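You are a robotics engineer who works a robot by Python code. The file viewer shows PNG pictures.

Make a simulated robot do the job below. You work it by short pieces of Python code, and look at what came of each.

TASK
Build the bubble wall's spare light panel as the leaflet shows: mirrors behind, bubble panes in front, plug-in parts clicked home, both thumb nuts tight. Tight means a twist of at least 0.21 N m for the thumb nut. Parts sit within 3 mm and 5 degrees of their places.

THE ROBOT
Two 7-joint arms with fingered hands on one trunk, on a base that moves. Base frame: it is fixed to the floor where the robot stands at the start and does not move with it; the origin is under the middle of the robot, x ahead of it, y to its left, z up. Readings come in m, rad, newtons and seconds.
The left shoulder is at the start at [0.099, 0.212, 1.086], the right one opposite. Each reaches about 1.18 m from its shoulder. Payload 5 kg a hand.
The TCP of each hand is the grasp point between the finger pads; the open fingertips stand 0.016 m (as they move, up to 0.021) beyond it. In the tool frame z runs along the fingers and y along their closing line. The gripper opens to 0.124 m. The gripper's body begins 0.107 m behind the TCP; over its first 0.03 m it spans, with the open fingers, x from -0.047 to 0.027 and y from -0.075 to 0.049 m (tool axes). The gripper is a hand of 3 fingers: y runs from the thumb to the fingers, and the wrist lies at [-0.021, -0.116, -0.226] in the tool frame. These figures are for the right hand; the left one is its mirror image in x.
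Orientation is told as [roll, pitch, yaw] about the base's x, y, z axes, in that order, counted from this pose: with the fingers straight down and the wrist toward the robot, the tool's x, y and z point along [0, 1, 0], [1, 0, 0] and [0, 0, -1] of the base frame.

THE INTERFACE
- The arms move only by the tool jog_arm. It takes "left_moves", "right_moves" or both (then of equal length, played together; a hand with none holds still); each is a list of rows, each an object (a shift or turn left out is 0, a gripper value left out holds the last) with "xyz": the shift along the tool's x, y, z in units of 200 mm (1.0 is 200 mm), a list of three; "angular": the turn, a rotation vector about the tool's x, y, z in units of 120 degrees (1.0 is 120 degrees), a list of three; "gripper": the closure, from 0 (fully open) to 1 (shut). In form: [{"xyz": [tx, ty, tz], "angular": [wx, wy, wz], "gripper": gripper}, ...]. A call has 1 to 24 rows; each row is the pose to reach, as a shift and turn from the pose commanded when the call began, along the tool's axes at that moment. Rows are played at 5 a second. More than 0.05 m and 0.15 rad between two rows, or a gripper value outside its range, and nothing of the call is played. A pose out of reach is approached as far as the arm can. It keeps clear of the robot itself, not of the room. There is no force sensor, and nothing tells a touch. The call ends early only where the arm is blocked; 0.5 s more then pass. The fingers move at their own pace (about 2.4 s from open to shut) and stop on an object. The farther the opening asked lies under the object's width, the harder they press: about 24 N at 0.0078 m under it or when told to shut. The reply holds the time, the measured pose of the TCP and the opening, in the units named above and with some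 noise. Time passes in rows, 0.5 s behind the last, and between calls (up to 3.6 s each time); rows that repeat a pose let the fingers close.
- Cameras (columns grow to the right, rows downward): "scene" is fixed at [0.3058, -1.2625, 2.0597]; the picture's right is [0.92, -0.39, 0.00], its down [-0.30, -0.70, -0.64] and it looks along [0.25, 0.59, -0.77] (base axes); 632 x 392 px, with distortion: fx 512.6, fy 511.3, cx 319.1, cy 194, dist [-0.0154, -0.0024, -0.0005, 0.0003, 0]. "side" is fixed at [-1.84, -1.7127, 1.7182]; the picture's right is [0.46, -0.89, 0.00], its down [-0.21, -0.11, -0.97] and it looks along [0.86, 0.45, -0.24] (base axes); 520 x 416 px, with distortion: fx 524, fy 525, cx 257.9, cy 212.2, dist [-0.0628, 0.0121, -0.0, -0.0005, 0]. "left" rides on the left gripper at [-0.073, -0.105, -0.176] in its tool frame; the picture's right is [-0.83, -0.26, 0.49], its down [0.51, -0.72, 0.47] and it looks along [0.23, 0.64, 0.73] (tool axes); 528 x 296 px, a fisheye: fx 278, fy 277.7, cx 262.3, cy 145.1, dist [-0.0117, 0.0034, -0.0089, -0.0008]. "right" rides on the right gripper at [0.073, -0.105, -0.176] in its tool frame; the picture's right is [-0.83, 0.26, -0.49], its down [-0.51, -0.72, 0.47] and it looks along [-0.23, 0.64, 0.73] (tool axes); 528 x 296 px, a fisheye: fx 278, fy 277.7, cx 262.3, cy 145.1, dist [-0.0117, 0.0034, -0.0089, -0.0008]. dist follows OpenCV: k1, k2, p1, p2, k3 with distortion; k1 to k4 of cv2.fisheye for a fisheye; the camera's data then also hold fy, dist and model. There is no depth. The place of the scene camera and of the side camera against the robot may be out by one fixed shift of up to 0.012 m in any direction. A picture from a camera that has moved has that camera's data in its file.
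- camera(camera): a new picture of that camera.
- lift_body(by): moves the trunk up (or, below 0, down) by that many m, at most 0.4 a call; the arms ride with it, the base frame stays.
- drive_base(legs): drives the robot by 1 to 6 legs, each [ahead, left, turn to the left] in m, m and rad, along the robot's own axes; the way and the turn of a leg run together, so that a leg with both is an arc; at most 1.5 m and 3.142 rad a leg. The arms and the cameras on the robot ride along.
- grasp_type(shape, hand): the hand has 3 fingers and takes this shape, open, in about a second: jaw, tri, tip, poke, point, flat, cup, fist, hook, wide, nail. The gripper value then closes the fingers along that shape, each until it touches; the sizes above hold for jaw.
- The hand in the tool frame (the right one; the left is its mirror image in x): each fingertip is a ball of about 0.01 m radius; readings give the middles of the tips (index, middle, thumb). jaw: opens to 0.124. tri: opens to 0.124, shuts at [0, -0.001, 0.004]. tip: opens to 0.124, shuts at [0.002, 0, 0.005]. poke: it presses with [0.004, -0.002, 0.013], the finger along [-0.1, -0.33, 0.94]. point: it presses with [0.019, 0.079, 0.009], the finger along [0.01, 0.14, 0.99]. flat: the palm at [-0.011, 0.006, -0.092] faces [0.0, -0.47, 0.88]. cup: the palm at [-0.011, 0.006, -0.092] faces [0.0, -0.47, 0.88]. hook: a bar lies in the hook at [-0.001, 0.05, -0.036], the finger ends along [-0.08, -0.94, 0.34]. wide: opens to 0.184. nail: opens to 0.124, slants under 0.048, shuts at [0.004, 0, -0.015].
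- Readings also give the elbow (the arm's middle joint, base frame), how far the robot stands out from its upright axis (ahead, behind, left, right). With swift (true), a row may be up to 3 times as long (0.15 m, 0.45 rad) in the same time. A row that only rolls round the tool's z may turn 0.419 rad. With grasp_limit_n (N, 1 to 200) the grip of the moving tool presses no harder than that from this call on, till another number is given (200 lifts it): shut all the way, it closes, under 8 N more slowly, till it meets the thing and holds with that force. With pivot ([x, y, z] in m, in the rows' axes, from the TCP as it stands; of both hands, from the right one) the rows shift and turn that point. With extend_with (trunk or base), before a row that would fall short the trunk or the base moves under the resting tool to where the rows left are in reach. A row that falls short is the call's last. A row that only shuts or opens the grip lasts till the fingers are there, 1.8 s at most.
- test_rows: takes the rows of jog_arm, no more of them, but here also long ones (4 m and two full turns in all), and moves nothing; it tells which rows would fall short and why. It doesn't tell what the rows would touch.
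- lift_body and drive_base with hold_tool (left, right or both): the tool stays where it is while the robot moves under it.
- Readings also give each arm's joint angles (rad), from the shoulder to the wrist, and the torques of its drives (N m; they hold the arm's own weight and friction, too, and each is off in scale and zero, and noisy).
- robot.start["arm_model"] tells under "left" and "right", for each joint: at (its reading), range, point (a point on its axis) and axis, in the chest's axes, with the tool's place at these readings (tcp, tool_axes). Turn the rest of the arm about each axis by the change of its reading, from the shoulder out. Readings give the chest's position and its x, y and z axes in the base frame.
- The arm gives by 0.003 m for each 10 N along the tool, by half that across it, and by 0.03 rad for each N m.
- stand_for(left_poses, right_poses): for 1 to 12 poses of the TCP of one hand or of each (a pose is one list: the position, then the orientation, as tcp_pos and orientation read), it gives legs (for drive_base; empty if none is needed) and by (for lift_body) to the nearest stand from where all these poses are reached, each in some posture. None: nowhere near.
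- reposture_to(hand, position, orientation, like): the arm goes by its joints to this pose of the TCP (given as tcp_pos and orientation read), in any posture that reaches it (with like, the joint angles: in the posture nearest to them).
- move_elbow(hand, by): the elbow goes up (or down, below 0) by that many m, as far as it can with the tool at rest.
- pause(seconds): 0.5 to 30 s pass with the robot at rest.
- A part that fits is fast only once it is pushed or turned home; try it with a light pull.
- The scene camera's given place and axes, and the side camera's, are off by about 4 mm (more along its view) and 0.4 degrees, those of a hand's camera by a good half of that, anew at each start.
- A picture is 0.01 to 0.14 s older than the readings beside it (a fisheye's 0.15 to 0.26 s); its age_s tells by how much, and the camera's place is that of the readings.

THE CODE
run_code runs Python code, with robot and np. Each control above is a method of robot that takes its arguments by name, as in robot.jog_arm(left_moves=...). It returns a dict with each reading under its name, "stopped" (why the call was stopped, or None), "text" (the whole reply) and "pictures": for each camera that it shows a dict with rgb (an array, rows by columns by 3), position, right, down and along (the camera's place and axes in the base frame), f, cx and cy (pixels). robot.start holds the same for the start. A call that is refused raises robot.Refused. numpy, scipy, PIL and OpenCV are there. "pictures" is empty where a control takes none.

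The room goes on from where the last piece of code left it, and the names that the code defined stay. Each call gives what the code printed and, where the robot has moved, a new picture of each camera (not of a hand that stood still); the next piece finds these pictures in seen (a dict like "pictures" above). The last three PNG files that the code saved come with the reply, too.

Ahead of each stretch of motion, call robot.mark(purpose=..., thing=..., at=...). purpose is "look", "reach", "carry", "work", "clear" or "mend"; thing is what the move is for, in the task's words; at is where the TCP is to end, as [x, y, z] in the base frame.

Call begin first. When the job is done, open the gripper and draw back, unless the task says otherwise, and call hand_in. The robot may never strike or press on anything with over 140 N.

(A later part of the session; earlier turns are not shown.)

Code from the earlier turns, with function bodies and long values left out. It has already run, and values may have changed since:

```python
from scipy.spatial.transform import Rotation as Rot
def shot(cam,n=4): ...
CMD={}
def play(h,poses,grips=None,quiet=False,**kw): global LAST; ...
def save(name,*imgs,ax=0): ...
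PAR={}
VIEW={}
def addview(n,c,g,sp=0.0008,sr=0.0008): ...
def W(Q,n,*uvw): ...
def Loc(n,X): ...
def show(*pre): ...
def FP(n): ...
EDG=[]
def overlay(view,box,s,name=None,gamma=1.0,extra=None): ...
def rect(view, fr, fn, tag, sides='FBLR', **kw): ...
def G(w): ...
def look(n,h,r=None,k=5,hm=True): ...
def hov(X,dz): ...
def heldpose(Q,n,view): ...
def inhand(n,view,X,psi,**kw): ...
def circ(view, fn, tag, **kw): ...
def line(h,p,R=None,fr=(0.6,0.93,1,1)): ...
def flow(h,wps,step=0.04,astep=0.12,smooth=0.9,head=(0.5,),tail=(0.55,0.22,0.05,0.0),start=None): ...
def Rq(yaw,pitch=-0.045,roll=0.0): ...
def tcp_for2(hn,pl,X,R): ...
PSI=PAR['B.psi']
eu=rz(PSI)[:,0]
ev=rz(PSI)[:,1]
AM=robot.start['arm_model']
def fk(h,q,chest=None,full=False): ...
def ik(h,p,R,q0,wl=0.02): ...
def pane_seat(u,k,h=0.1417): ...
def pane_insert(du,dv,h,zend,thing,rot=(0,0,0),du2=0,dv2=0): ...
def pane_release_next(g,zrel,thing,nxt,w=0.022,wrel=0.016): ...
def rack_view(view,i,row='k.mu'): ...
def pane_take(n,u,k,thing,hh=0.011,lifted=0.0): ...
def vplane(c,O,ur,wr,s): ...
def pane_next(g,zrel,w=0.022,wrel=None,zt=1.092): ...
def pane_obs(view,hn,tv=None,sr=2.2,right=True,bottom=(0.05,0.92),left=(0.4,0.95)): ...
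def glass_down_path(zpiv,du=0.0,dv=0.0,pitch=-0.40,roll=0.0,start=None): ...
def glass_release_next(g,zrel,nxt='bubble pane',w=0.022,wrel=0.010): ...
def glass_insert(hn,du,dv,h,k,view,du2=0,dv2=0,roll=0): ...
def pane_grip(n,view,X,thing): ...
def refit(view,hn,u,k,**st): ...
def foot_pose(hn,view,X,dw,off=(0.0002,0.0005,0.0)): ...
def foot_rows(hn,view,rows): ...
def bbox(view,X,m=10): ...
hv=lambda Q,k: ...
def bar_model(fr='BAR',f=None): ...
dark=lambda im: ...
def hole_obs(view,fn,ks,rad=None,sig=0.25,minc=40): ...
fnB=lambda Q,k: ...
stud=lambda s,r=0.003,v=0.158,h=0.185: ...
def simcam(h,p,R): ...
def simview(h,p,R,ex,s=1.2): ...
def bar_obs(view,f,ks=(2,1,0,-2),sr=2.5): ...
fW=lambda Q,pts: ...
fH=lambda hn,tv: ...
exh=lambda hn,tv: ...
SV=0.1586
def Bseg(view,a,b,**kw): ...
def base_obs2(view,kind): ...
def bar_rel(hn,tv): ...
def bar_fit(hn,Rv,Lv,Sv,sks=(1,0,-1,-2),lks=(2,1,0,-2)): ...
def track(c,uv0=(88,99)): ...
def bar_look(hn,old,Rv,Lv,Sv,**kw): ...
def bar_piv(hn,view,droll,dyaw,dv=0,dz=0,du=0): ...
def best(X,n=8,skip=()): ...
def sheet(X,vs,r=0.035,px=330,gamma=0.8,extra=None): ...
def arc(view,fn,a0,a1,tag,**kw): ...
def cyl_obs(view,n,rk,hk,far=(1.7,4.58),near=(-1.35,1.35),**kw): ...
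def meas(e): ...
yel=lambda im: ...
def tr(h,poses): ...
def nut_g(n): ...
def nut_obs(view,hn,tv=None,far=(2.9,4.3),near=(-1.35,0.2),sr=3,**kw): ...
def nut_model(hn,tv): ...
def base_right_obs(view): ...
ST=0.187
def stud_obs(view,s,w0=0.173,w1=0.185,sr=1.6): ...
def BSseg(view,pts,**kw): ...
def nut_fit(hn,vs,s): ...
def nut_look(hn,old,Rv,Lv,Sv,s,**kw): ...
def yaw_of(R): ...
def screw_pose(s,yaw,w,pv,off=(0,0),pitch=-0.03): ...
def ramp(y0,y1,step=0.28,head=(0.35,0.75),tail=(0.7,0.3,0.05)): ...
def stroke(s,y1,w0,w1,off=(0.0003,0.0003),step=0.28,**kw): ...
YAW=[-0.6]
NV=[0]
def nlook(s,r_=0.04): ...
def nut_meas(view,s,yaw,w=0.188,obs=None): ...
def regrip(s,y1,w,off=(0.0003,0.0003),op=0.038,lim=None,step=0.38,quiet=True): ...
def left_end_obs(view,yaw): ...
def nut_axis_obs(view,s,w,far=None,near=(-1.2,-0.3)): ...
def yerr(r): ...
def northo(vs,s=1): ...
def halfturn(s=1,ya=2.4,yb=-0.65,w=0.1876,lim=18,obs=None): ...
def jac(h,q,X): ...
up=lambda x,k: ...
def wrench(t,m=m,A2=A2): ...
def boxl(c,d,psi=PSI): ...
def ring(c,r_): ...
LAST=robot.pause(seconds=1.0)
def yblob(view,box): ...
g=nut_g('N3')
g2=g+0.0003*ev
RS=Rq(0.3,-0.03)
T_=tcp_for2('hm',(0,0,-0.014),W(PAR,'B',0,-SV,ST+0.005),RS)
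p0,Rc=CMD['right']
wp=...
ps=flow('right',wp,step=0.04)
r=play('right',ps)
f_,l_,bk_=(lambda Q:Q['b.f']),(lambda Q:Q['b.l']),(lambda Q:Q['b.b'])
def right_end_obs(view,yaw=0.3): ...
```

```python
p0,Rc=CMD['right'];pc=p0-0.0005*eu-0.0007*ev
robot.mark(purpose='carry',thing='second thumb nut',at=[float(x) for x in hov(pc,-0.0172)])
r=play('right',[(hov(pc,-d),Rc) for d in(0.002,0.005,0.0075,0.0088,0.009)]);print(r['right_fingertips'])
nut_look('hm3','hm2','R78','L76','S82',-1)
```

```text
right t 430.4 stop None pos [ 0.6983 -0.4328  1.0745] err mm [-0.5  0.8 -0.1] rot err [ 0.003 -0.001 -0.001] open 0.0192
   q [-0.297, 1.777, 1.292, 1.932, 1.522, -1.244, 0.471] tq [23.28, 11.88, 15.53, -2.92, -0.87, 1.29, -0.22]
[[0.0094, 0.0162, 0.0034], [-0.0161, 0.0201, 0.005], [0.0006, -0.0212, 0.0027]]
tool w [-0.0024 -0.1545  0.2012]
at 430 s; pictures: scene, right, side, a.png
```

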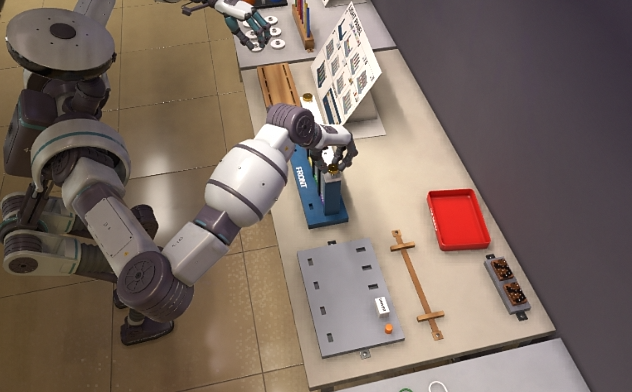

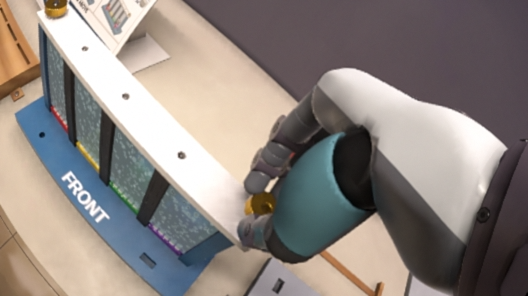

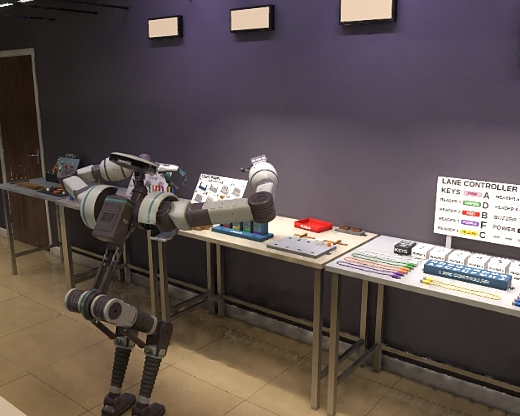

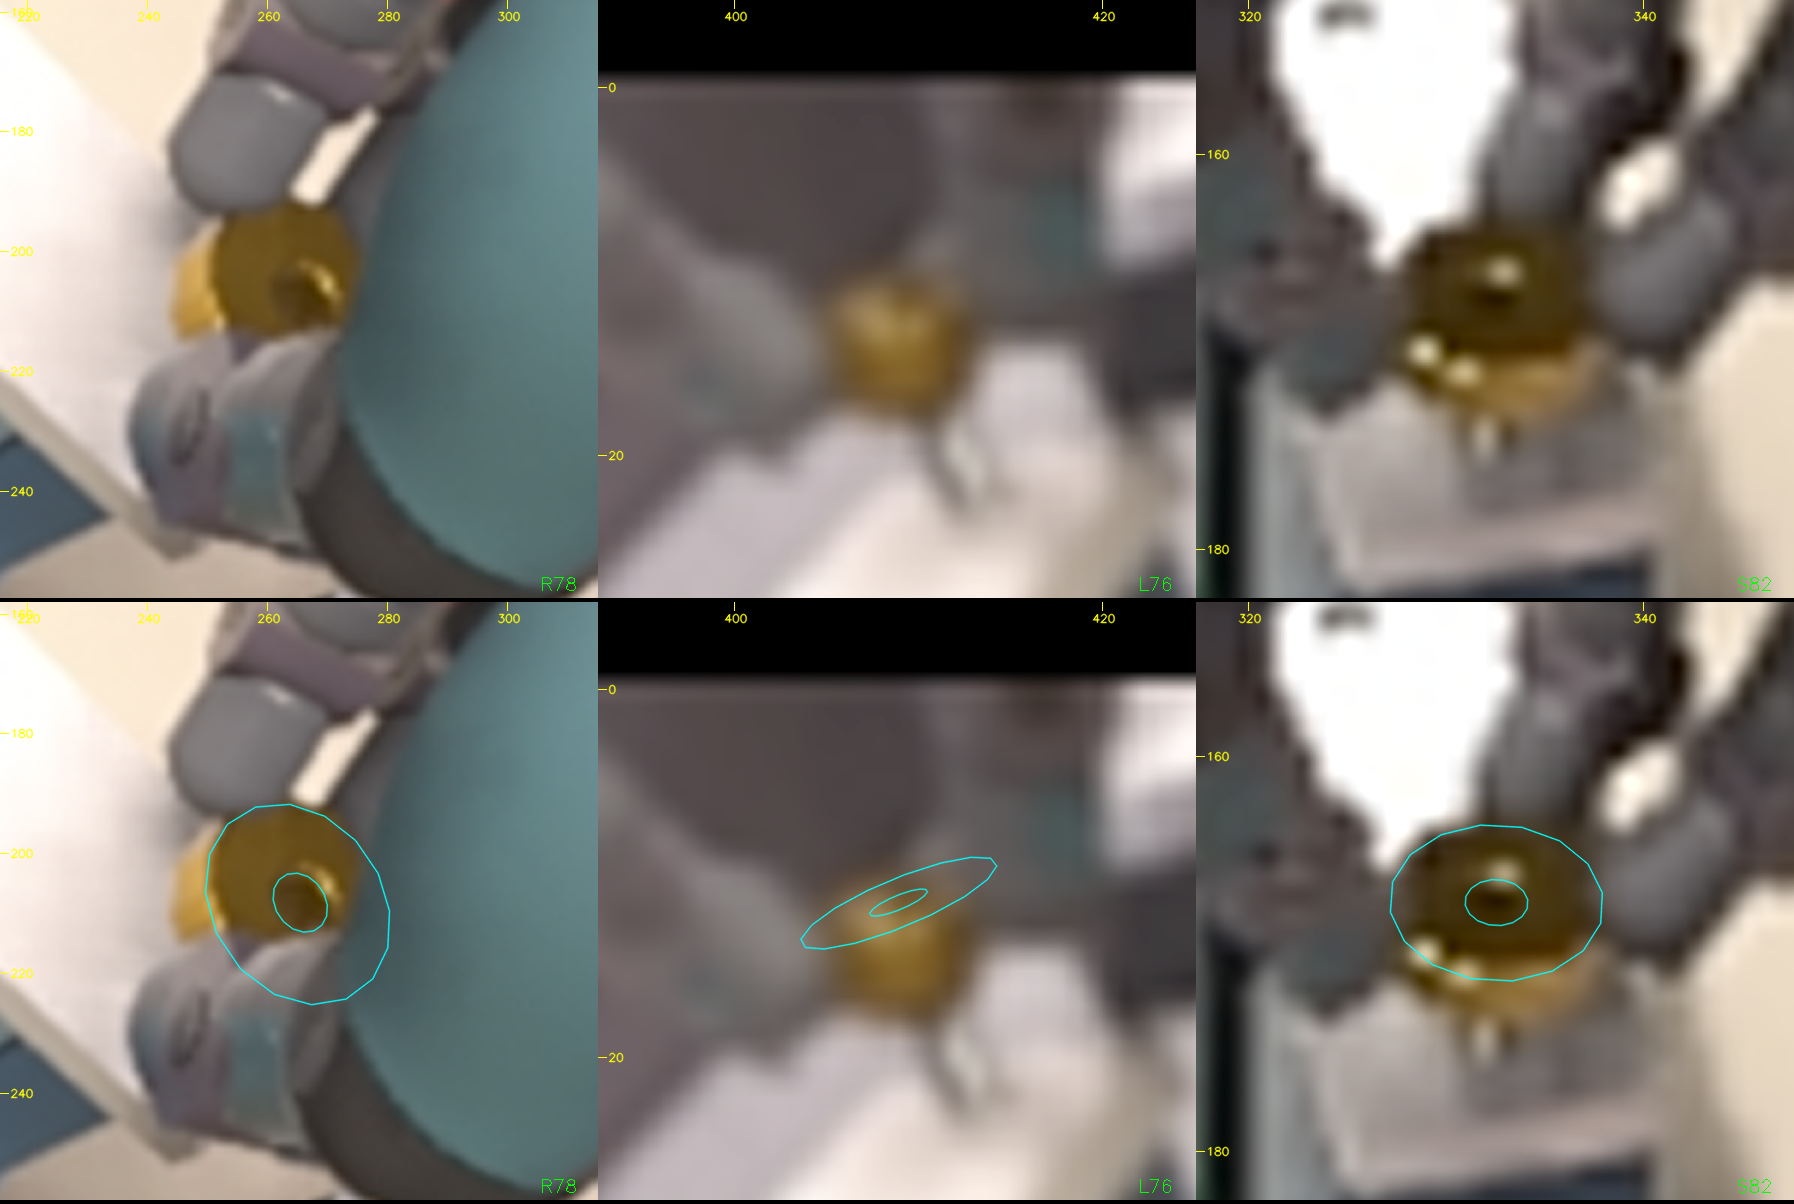

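```python
p0,Rc=CMD['right'];PVN=(-0.0052,0.0005);OFF=(-0.0001,0.0007)
pt=screw_pose(-1,0.3,0.1905,PVN,OFF)[0];print('shift',np.round((pt-p0)*1e3,1))
robot.mark(purpose='carry',thing='second thumb nut',at=[float(x) for x in pt])
r=play('right',line('right',pt,fr=(0.35,0.7,0.92,1)));print(r['right_fingertips'],Loc('B',np.array(r['right_tcp_pos'])))
YAW[0]=0.3
for y1 in(-2.0,-2.2,-2.4,-2.6):
    ps=[screw_pose(-1,y,0.19,PVN,OFF) for y in ramp(0.3,y1,0.3)];print(y1,tr('right',ps))
```

```text
shift [  0.3   0.7 -11. ]
right t 431.4 stop None pos [ 0.6975 -0.4314  1.0658] err mm [-1.6  1.5  2.2] rot err [ 0.001 -0.003 -0.002] open 0.0192
   q [-0.302, 1.77, 1.281, 1.943, 1.511, -1.23, 0.475] tq [22.22, 11.29, 14.43, -2.06, -0.56, 1.21, -0.24]
[[0.0094, 0.0162, 0.0034], [-0.0161, 0.0201, 0.005], [0.0006, -0.0212, 0.0027]] [-0.0037 -0.1533  0.1927]
-2.0 every row is in reach
-2.2 every row is in reach
-2.4 every row is in reach
-2.6 every row is in reach
at 431 s; pictures: scene, right, side
```

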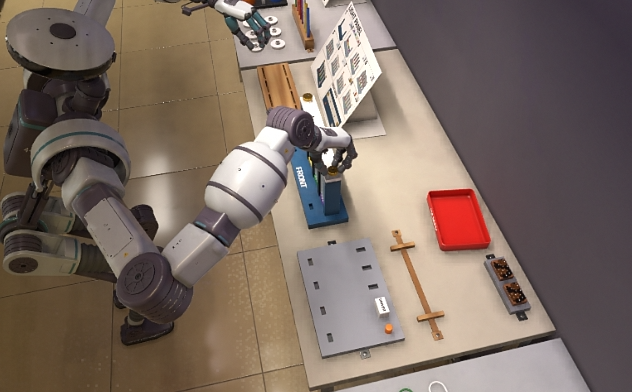

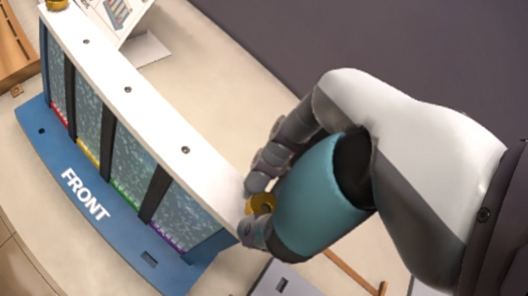

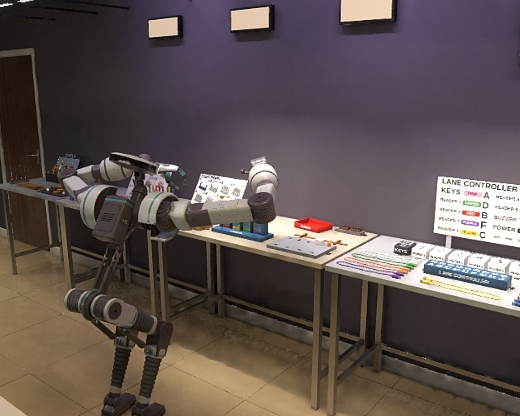

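```python
print(np.round(AM['right']['range'],2).tolist())
q0=np.array(LAST['right_joint angles'])
for ys in(np.arange(0.3,-2.7,-0.3),np.arange(0.3,3.2,0.3)):
    q=q0.copy()
    for y in ys:
        p,R=screw_pose(-1,y,0.19,PVN,OFF);qn,e=ik('right',p,R,q);pts=fk('right',qn,full=True)[2]
        print(round(y,1),np.round(qn,2),'dq',round(np.abs(qn-q).max(),2),'e',round(e,4),'elbow',np.round(Loc('B',pts[3]),2));q=qn
print(LAST["right joints allow a turn about the tool's z of"])
```

```text
[[-1.15, 2.97], [-0.4, 2.57], [-2.57, 2.57], [0.03, 2.51], [-2.86, 2.86], [-2.01, 2.01], [-3.0, 3.0]]
0.3 [ 0.05  1.82  0.86  1.94  1.57 -1.13  0.48] dq 0.42 e 0.0 elbow [-0.46 -0.48  0.33]
0.0 [ 0.21  1.91  0.66  1.99  1.44 -1.17  0.87] dq 0.4 e 0.0 elbow [-0.46 -0.46  0.37]
-0.3 [ 0.22  2.01  0.6   2.01  1.37 -1.27  1.23] dq 0.36 e 0.0 elbow [-0.45 -0.44  0.41]
-0.6 [ 0.19  2.11  0.6   1.99  1.37 -1.41  1.54] dq 0.31 e 0.0001 elbow [-0.43 -0.41  0.44]
-0.9 [ 0.14  2.21  0.6   1.94  1.44 -1.54  1.82] dq 0.27 e 0.0001 elbow [-0.4  -0.38  0.47]
-1.2 [ 0.09  2.3   0.6   1.87  1.54 -1.66  2.06] dq 0.24 e 0.0002 elbow [-0.38 -0.35  0.49]
-1.5 [ 0.04  2.38  0.59  1.77  1.68 -1.76  2.28] dq 0.22 e 0.0002 elbow [-0.36 -0.32  0.5 ]
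-1.8 [-0.    2.44  0.57  1.66  1.83 -1.85  2.49] dq 0.21 e 0.0003 elbow [-0.34 -0.29  0.51]
-2.1 [-0.04  2.49  0.54  1.55  2.   -1.91  2.69] dq 0.2 e 0.0004 elbow [-0.32 -0.27  0.51]
-2.4 [-0.07  2.53  0.49  1.44  2.18 -1.96  2.9 ] dq 0.2 e 0.0005 elbow [-0.31 -0.25  0.51]
0.3 [ 0.05  1.82  0.86  1.94  1.57 -1.13  0.48] dq 0.42 e 0.0 elbow [-0.46 -0.48  0.33]
0.6 [ 0.    1.8   0.9   1.86  1.79 -1.09  0.06] dq 0.41 e 0.0 elbow [-0.46 -0.48  0.32]
0.9 [-0.15  1.81  1.05  1.76  2.01 -1.15 -0.34] dq 0.4 e 0.0 elbow [-0.44 -0.47  0.31]
1.2 [-0.28  1.85  1.17  1.65  2.19 -1.26 -0.7 ] dq 0.36 e 0.0001 elbow [-0.42 -0.46  0.31]
1.5 [-0.37  1.91  1.24  1.54  2.32 -1.42 -1.01] dq 0.31 e 0.0001 elbow [-0.39 -0.45  0.31]
1.8 [-0.41  1.98  1.24  1.43  2.41 -1.59 -1.29] dq 0.28 e 0.0001 elbow [-0.36 -0.43  0.32]
2.1 [-0.39  2.07  1.16  1.34  2.49 -1.75 -1.57] dq 0.28 e 0.0002 elbow [-0.34 -0.4   0.34]
2.4 [-0.33  2.17  1.01  1.27  2.54 -1.89 -1.88] dq 0.3 e 0.0004 elbow [-0.32 -0.37  0.37]
2.7 [-0.28  2.27  0.86  1.24  2.55 -1.99 -2.2 ] dq 0.32 e 0.0005 elbow [-0.3  -0.34  0.4 ]
3.0 [-0.17  2.42  0.58  1.24  2.57 -2.01 -2.59] dq 0.39 e 0.001 elbow [-0.3  -0.29  0.46]
[2.793, -3.142]
at 431 s; pictures: none, as the robot has not moved
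```

```python
def mkrows(h,poses,grips=None):
    p0,Rc=CMD[h];rows=[];prev=np.zeros(3)
    for i,(p,R) in enumerate(poses):
        w=Rot.from_matrix(Rc.T@R).as_rotvec();n=np.linalg.norm(w)
        if n>1.5:
            w2=w*(n-2*np.pi)/n
            if np.linalg.norm(w2-prev)<np.linalg.norm(w-prev): w=w2
        prev=w
        r={'xyz':[float(x) for x in Rc.T@(p-p0)/0.2],'angular':[float(x) for x in w/(2*np.pi/3)]}
        if grips is not None and grips[i] is not None: r['gripper']=float(np.clip(grips[i],0,1))
        rows.append(r)
    return rows
r=stroke(-1,-2.2,0.1905,0.190,off=OFF,step=0.26);print('yerr',yerr(r))
im=nlook(-1);v=f'Rn{NV[0]}';save('a.png',im);save('b.png',up(VIEW[v]['rgb'],3))
a2=VIEW['S81']['rgb'].astype(float)
def sdiff(): return up(np.clip(128+4*(VIEW[f'Sn{NV[0]}']['rgb'].astype(float)-a2),0,255).astype(np.uint8)[50:260,230:420],4)
save('c.png',sdiff())
```

```text
right t 434.3 stop None pos [ 0.7039 -0.4425  1.064 ] err mm [-0.4 -1.2  0.9] rot err [-0.005 -0.002  0.001] open 0.0203
   q [-0.082, 2.457, 0.613, 1.51, 2.007, -1.988, 2.786] tq [34.95, 10.56, 11.53, -7.75, 0.7, -1.01, -0.45]
[[0.0073, 0.0157, 0.004], [-0.0161, 0.0201, 0.005], [0.0006, -0.0212, 0.0027]]
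yerr 0.000756681683487186
['Rn13', 'Ln13', 'Sn13'] tool [ 0.0049 -0.1634  0.191 ]
at 434 s; pictures: scene, right, side, a.png, b.png, c.png
```

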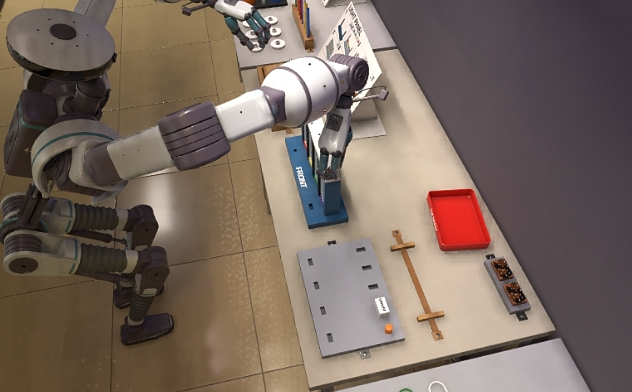

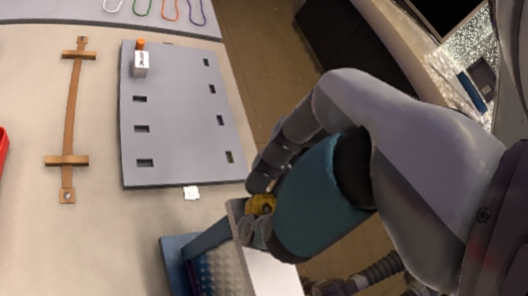

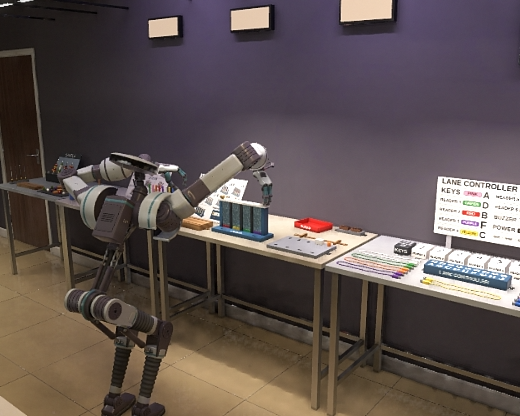

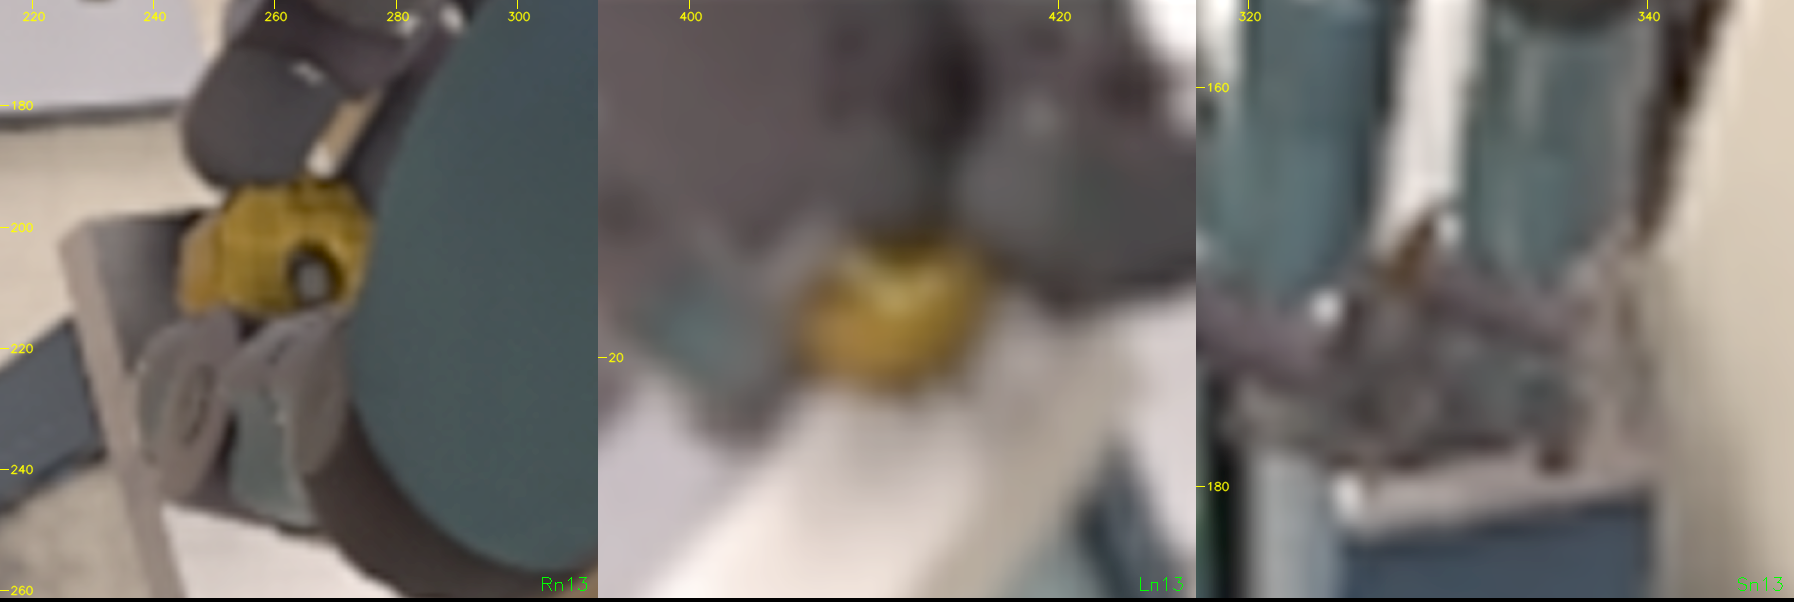

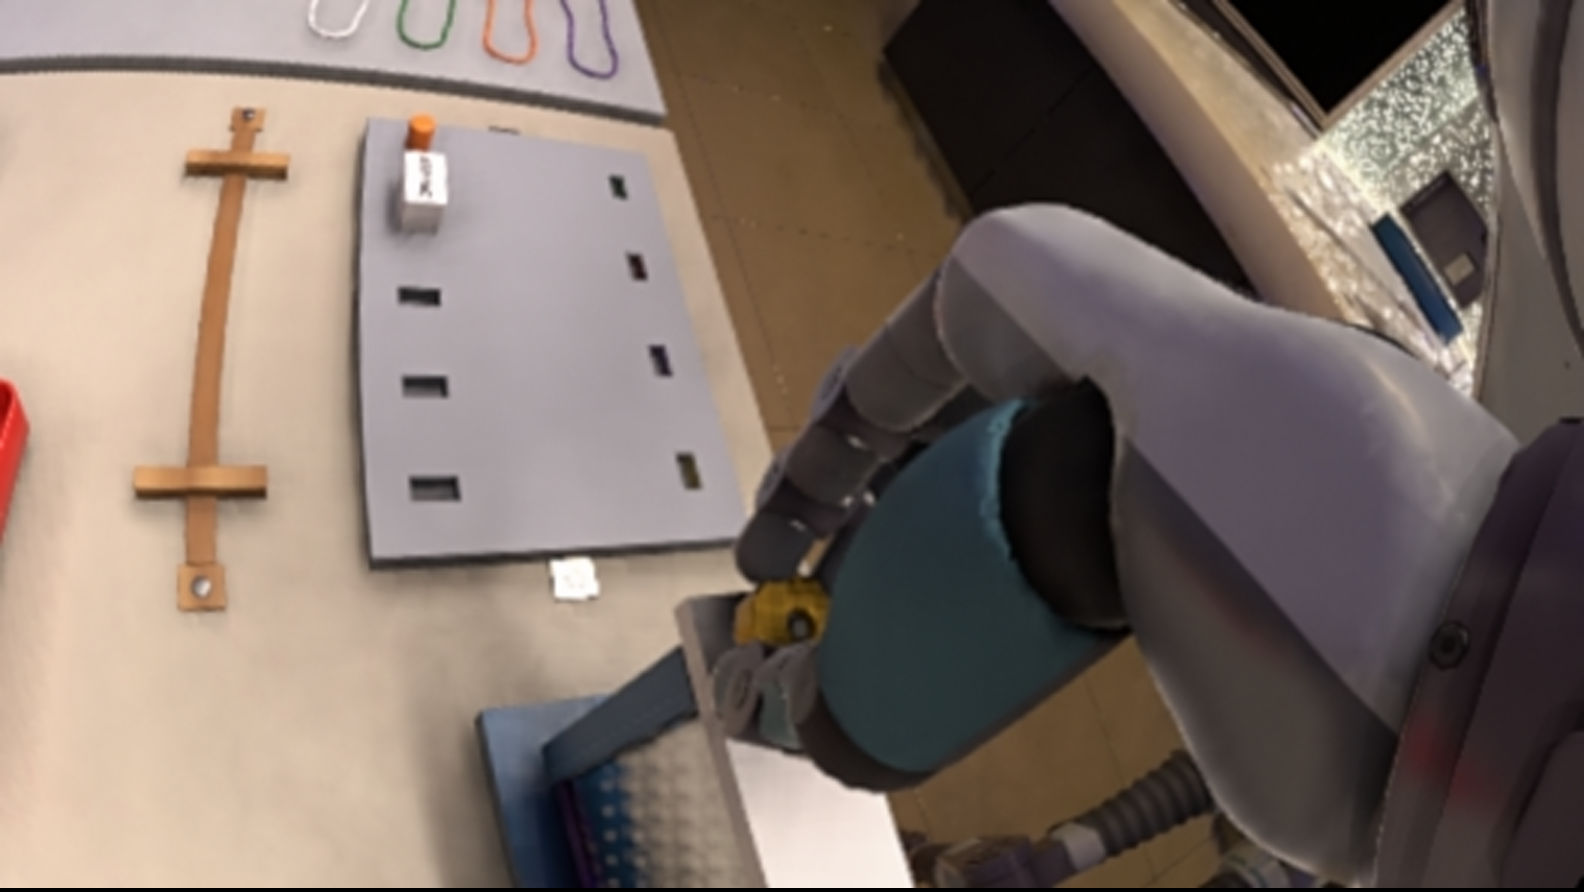

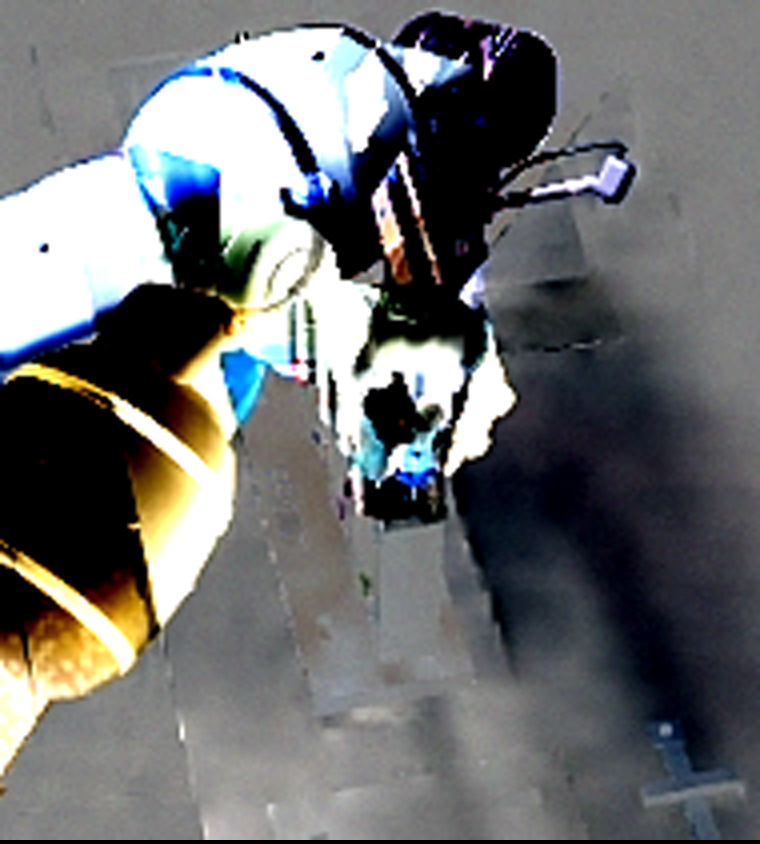

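```python
def back_right_obs(view,yaw=None):
    Bseg(view,lambda Q:(bk_(Q),-0.12,-Q['b.t']),lambda Q:(bk_(Q),-l_(Q),-Q['b.t']),t0=0.05,t1=0.9,nmax=8,sr=2.5)
    Bseg(view,lambda Q:(bk_(Q),-l_(Q),0),lambda Q:(0.0,-l_(Q),0),t0=0.1,t1=0.9,nmax=6,sr=2.5)
    BSseg(view,[(1,-0.95,-1),(1,-0.6,-1)],t0=0.05,t1=0.95,nmax=8,sr=2.5)
    BSseg(view,[(1,-0.7,0),(1,-0.52,0)],t0=0.05,t1=0.95,nmax=6,sr=2.5)
    BSseg(view,[(-1,-0.62,0),(-1,-0.5,0)],t0=0.05,t1=0.95,nmax=6,sr=2.5)
    BSseg(view,[(1,-1,0),(0.35,-1,0)],t0=0.1,t1=0.9,nmax=6,sr=2.5)
nut_meas('Rn13',-1,-2.2,w=0.188,obs=back_right_obs);save('a.png',overlay('Rn13',(140,160,320,296),7))
PVN=(-0.0035,0.0005);TB=[]
def longturn(w,lim=12,ya=2.6,yb=-2.2):
    r=regrip(-1,ya,w+0.0002,off=OFF,lim=lim,op=0.040)
    r=stroke(-1,yb,w,w-0.0005,off=OFF,step=0.3);TB.append(r['right_joint torques'])
    im=nlook(-1);v=f'Rn{NV[0]}';nut_meas(v,-1,yb,w=0.186,obs=back_right_obs);print('yerr',round(yerr(r),4));return im
im=longturn(0.189)
save('b.png',northo([f'Rn{NV[0]-1}',f'Rn{NV[0]}'],-1));save('c.png',sdiff())
```

```text
{'Rn13': (48, 0.62)}
Rn13N.u=0.0(0.1)  Rn13N.v=-0.0(0.1)  Rn13N.w=187.3(0.5)
Rn13 tool [   4.4 -161.7  190.9] nut in tool [-5.3 -0.   3.6]
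Traceback (most recent call last):
  File "code213", line 14, in <module>
    im=longturn(0.189)
  File "code213", line 11, in longturn
    r=regrip(-1,ya,w+0.0002,off=OFF,lim=lim,op=0.040)
  File "code179", line 7, in regrip
    assert 'every row' in t,t
           ^^^^^^^^^^^^^^^^
AssertionError: right hand would fall short: row 17, 18 (row 17: joint 2, 7 at its end (1 is at the shoulder); short by 0.001 m and 1.1 rad; another posture of the arm reaches the last pose; with extend_with the robot looks for a place from which the rows are in reach)
at 434 s; pictures: scene, side, a.png
```

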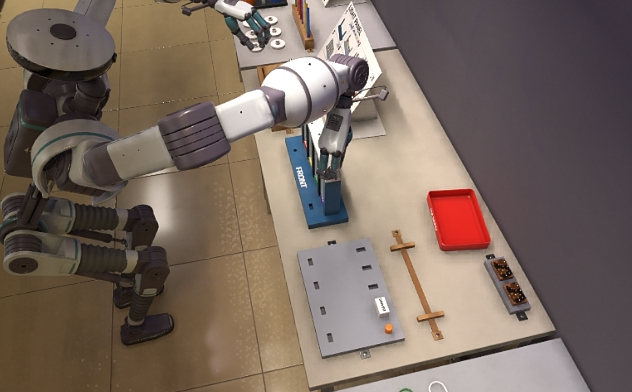

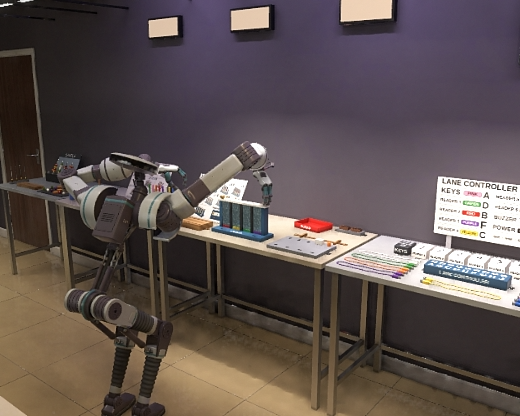

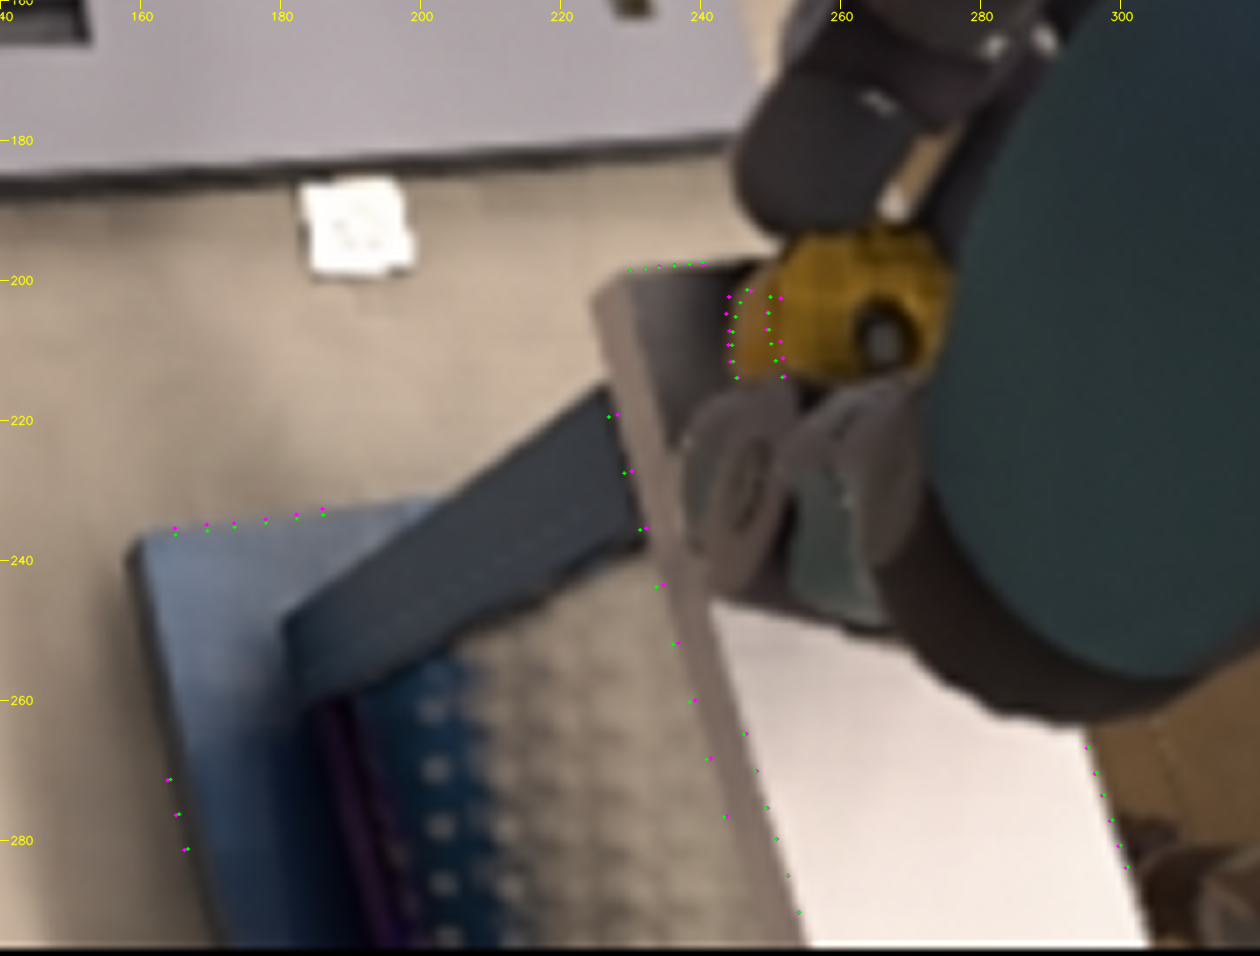

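```python
p0,Rc=CMD['right']
for y1 in(0.8,1.2,1.8,2.2,2.4,2.6):
    ys=ramp(-2.2,y1,0.38,head=(0.35,0.8),tail=(0.7,0.3,0.06));ps=[screw_pose(-1,y,0.189,PVN,OFF) for y in ys]
    print(y1,len(ps),tr('right',ps)[:200]);
ys=ramp(-2.2,2.6,0.3);ps=[screw_pose(-1,y,0.189,PVN,OFF) for y in ys];print(len(ps),tr('right',ps)[:300])
print(np.round([r_['angular'] for r_ in mkrows('right',ps)],2))
```

```text
0.8 11 every row is in reach
1.2 12 every row is in reach
1.8 14 every row is in reach
2.2 15 every row is in reach
2.4 15 every row is in reach
2.6 16 right hand would fall short: row 16 (row 16: joint 2, 7 at its end (1 is at the shoulder); short by 0.002 m and 1.1 rad; another posture of the arm reaches the last pose; with extend_with the robot lo
19 right hand would fall short: row 18, 19 (row 18: joint 2, 7 at its end (1 is at the shoulder); short by 0.001 m and 1.117 rad; another posture of the arm reaches the last pose; with extend_with the robot looks for a place from which the rows are in reach)
[[-0.    0.   -0.05]
 [-0.    0.   -0.16]
 [-0.    0.01 -0.3 ]
 [-0.    0.01 -0.44]
 [-0.    0.02 -0.58]
 [-0.    0.02 -0.72]
 [ 0.    0.03 -0.87]
 [-0.    0.03 -1.01]
 [-0.    0.03 -1.15]
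 [-0.    0.04 -1.29]
 [-0.    0.04 -1.43]
 [-0.    0.05 -1.57]
 [-0.    0.05 -1.72]
 [ 0.    0.06 -1.86]
 [-0.    0.06 -2.  ]
 [ 0.    0.06 -2.14]
 [-0.    0.07 -2.24]
 [ 0.   -0.02  0.71]
 [ 0.   -0.02  0.71]]
at 434 s; pictures: scene, side
```

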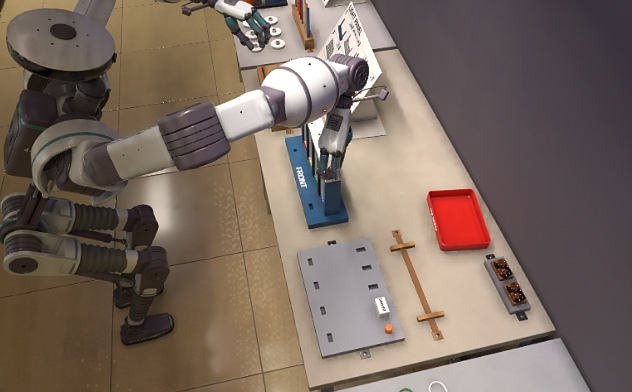

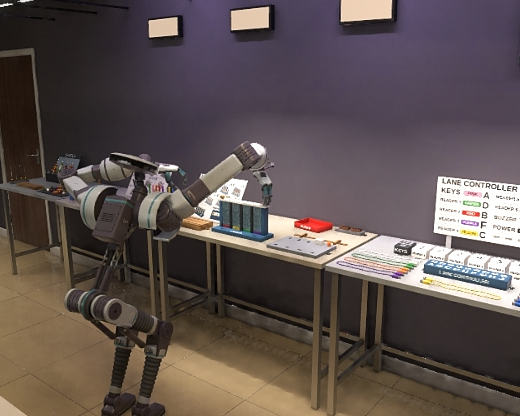

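```python
def mkrows(h,poses,grips=None):
    p0,Rc=CMD[h];rows=[];prev=np.zeros(3)
    for i,(p,R) in enumerate(poses):
        w=Rot.from_matrix(Rc.T@R).as_rotvec();n=np.linalg.norm(w)
        if n>0.3 and np.linalg.norm(prev)>2:
            w2=w*(n-2*np.pi)/n
            if np.linalg.norm(w2-prev)<np.linalg.norm(w-prev): w=w2
        prev=w
        r={'xyz':[float(x) for x in Rc.T@(p-p0)/0.2],'angular':[float(x) for x in w/(2*np.pi/3)]}
        if grips is not None and grips[i] is not None: r['gripper']=float(np.clip(grips[i],0,1))
        rows.append(r)
    return rows
im=longturn(0.189,ya=2.55)
save('a.png',im);save('b.png',northo([f'Rn{NV[0]-1}',f'Rn{NV[0]}'],-1));save('c.png',sdiff())
```

```text
right t 439.6 stop None pos [ 0.6992 -0.4402  1.0642] err mm [0.9 0.7 1.9] rot err [ 0.001  0.003 -0.004] open 0.0262
   q [-0.337, 2.215, 0.997, 1.246, 2.531, -1.958, -2.007] tq [36.21, 11.6, 13.08, -4.53, 1.51, -0.54, 0.07]
[[0.007, 0.0231, 0.0047], [-0.0161, 0.0201, 0.005], [0.0003, -0.0247, 0.0044]] [-0.305 -0.357  0.379]
right t 443.9 stop None pos [ 0.7022 -0.4404  1.0624] err mm [-0.9 -0.3  0.8] rot err [ 0.001 -0.005  0.001] open 0.0212
   q [-0.065, 2.47, 0.583, 1.522, 2.028, -1.963, 2.786] tq [37.23, 9.24, 10.48, -12.42, -1.64, -0.43, 0.0]
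[[0.0074, 0.019, 0.0053], [-0.0147, 0.0184, 0.0049], [0.0006, -0.0218, 0.0033]]
['Rn14', 'Ln14', 'Sn14'] tool [ 0.0024 -0.1611  0.189 ]
{'Rn14': (48, 0.4)}
Rn14N.u=-0.0(0.1)  Rn14N.v=0.0(0.1)  Rn14N.w=186.0(0.4)
Rn14 tool [   1.9 -159.5  188.8] nut in tool [-2.1  0.4  2.8]
yerr 0.0007
at 444 s; pictures: scene, right, side, a.png, b.png, c.png
```

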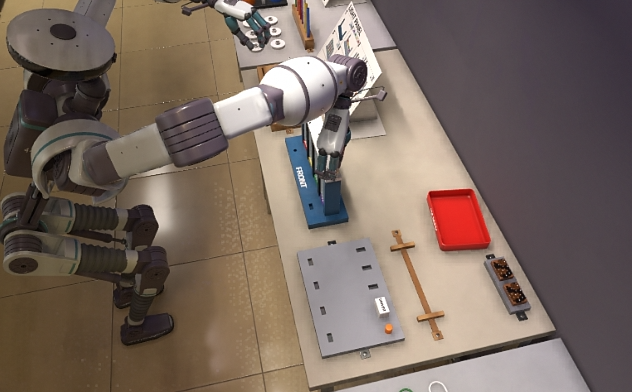

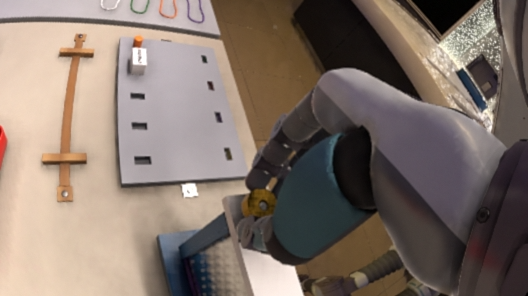

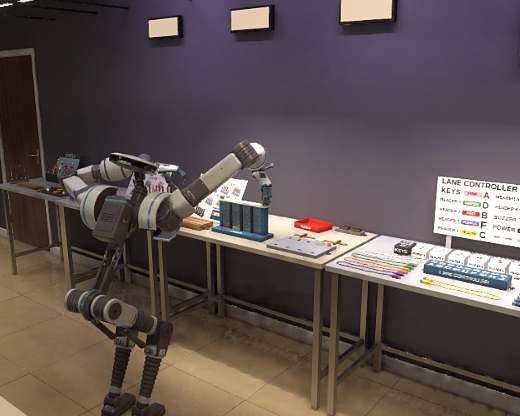

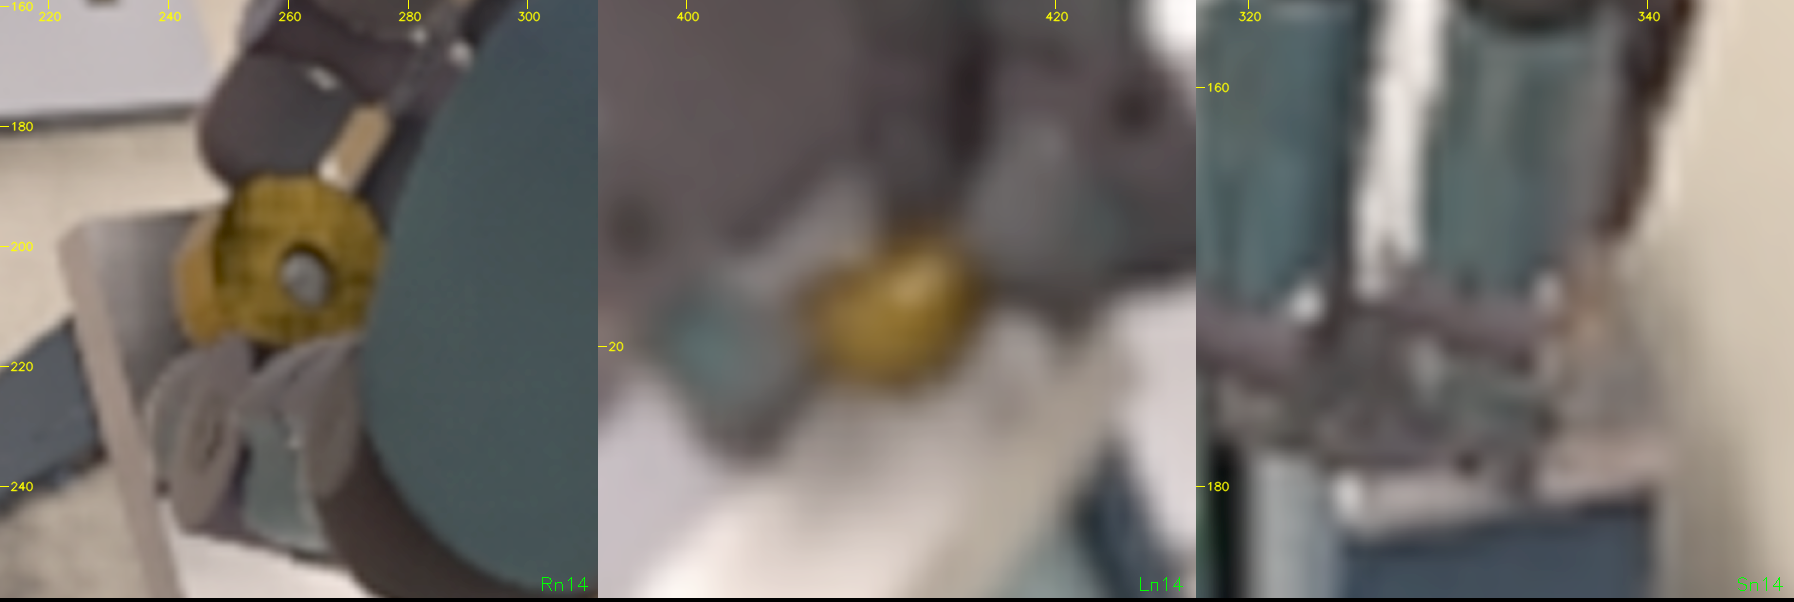

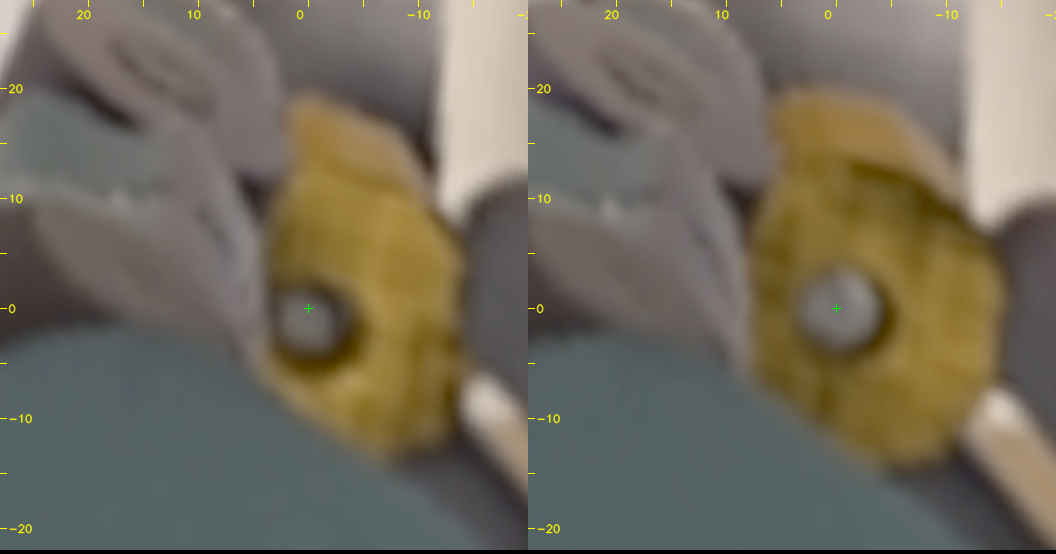

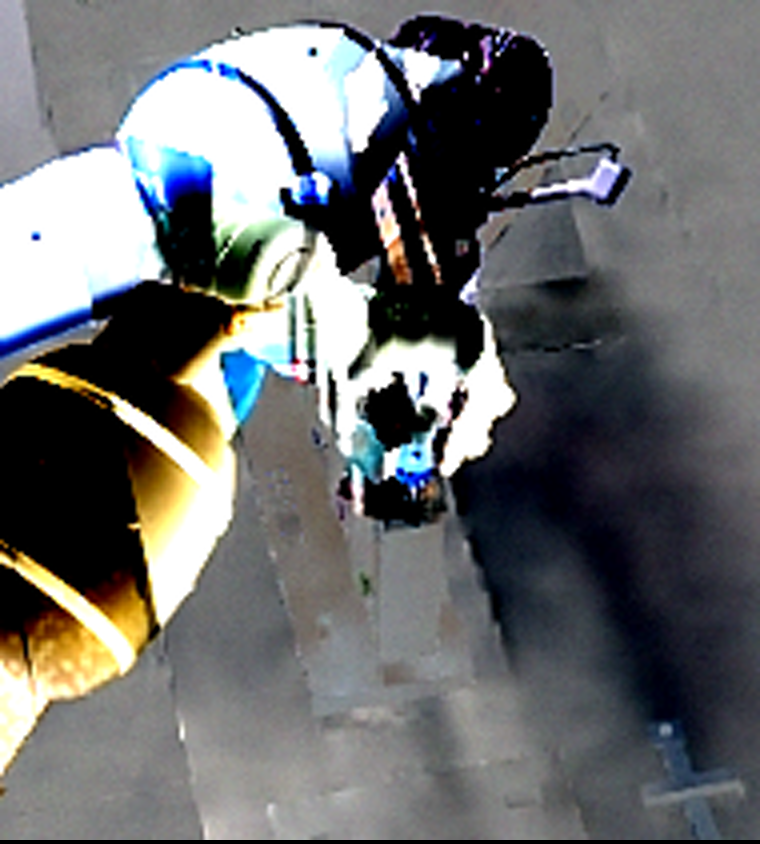

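```python
im=longturn(0.188,ya=2.55)
save('a.png',im);save('b.png',northo([f'Rn{NV[0]-2}',f'Rn{NV[0]-1}',f'Rn{NV[0]}'],-1));save('c.png',sdiff())
```

```text
right t 449.1 stop None pos [ 0.6983 -0.4408  1.062 ] err mm [0.  0.1 0.7] rot err [ 0.004  0.004 -0.006] open 0.0255
   q [-0.332, 2.215, 0.986, 1.25, 2.534, -1.955, -2.009] tq [37.51, 10.86, 12.47, -5.75, 1.27, -0.58, -0.1]
[[0.0089, 0.0214, 0.0054], [-0.0149, 0.0197, 0.005], [-0.0001, -0.0247, 0.0036]] [-0.305 -0.353  0.379]
right t 453.4 stop None pos [ 0.7021 -0.4406  1.0609] err mm [-1.  -0.5  0.3] rot err [ 0.001 -0.007 -0.002] open 0.0207
   q [-0.051, 2.487, 0.552, 1.522, 2.049, -1.941, 2.78] tq [36.82, 10.69, 11.42, -11.14, -0.75, -0.26, -0.24]
[[0.0096, 0.0181, 0.005], [-0.0165, 0.0174, 0.005], [0.0002, -0.0219, 0.0032]]
['Rn15', 'Ln15', 'Sn15'] tool [ 0.0028 -0.1618  0.1872]
{'Rn15': (54, 0.55)}
Rn15N.u=0.0(0.1)  Rn15N.v=-0.0(0.1)  Rn15N.w=185.3(0.5)
Rn15 tool [   1.9 -159.4  187.7] nut in tool [-2.1  0.4  2.4]
yerr -0.0023
at 453 s; pictures: scene, side, a.png, b.png, c.png
```

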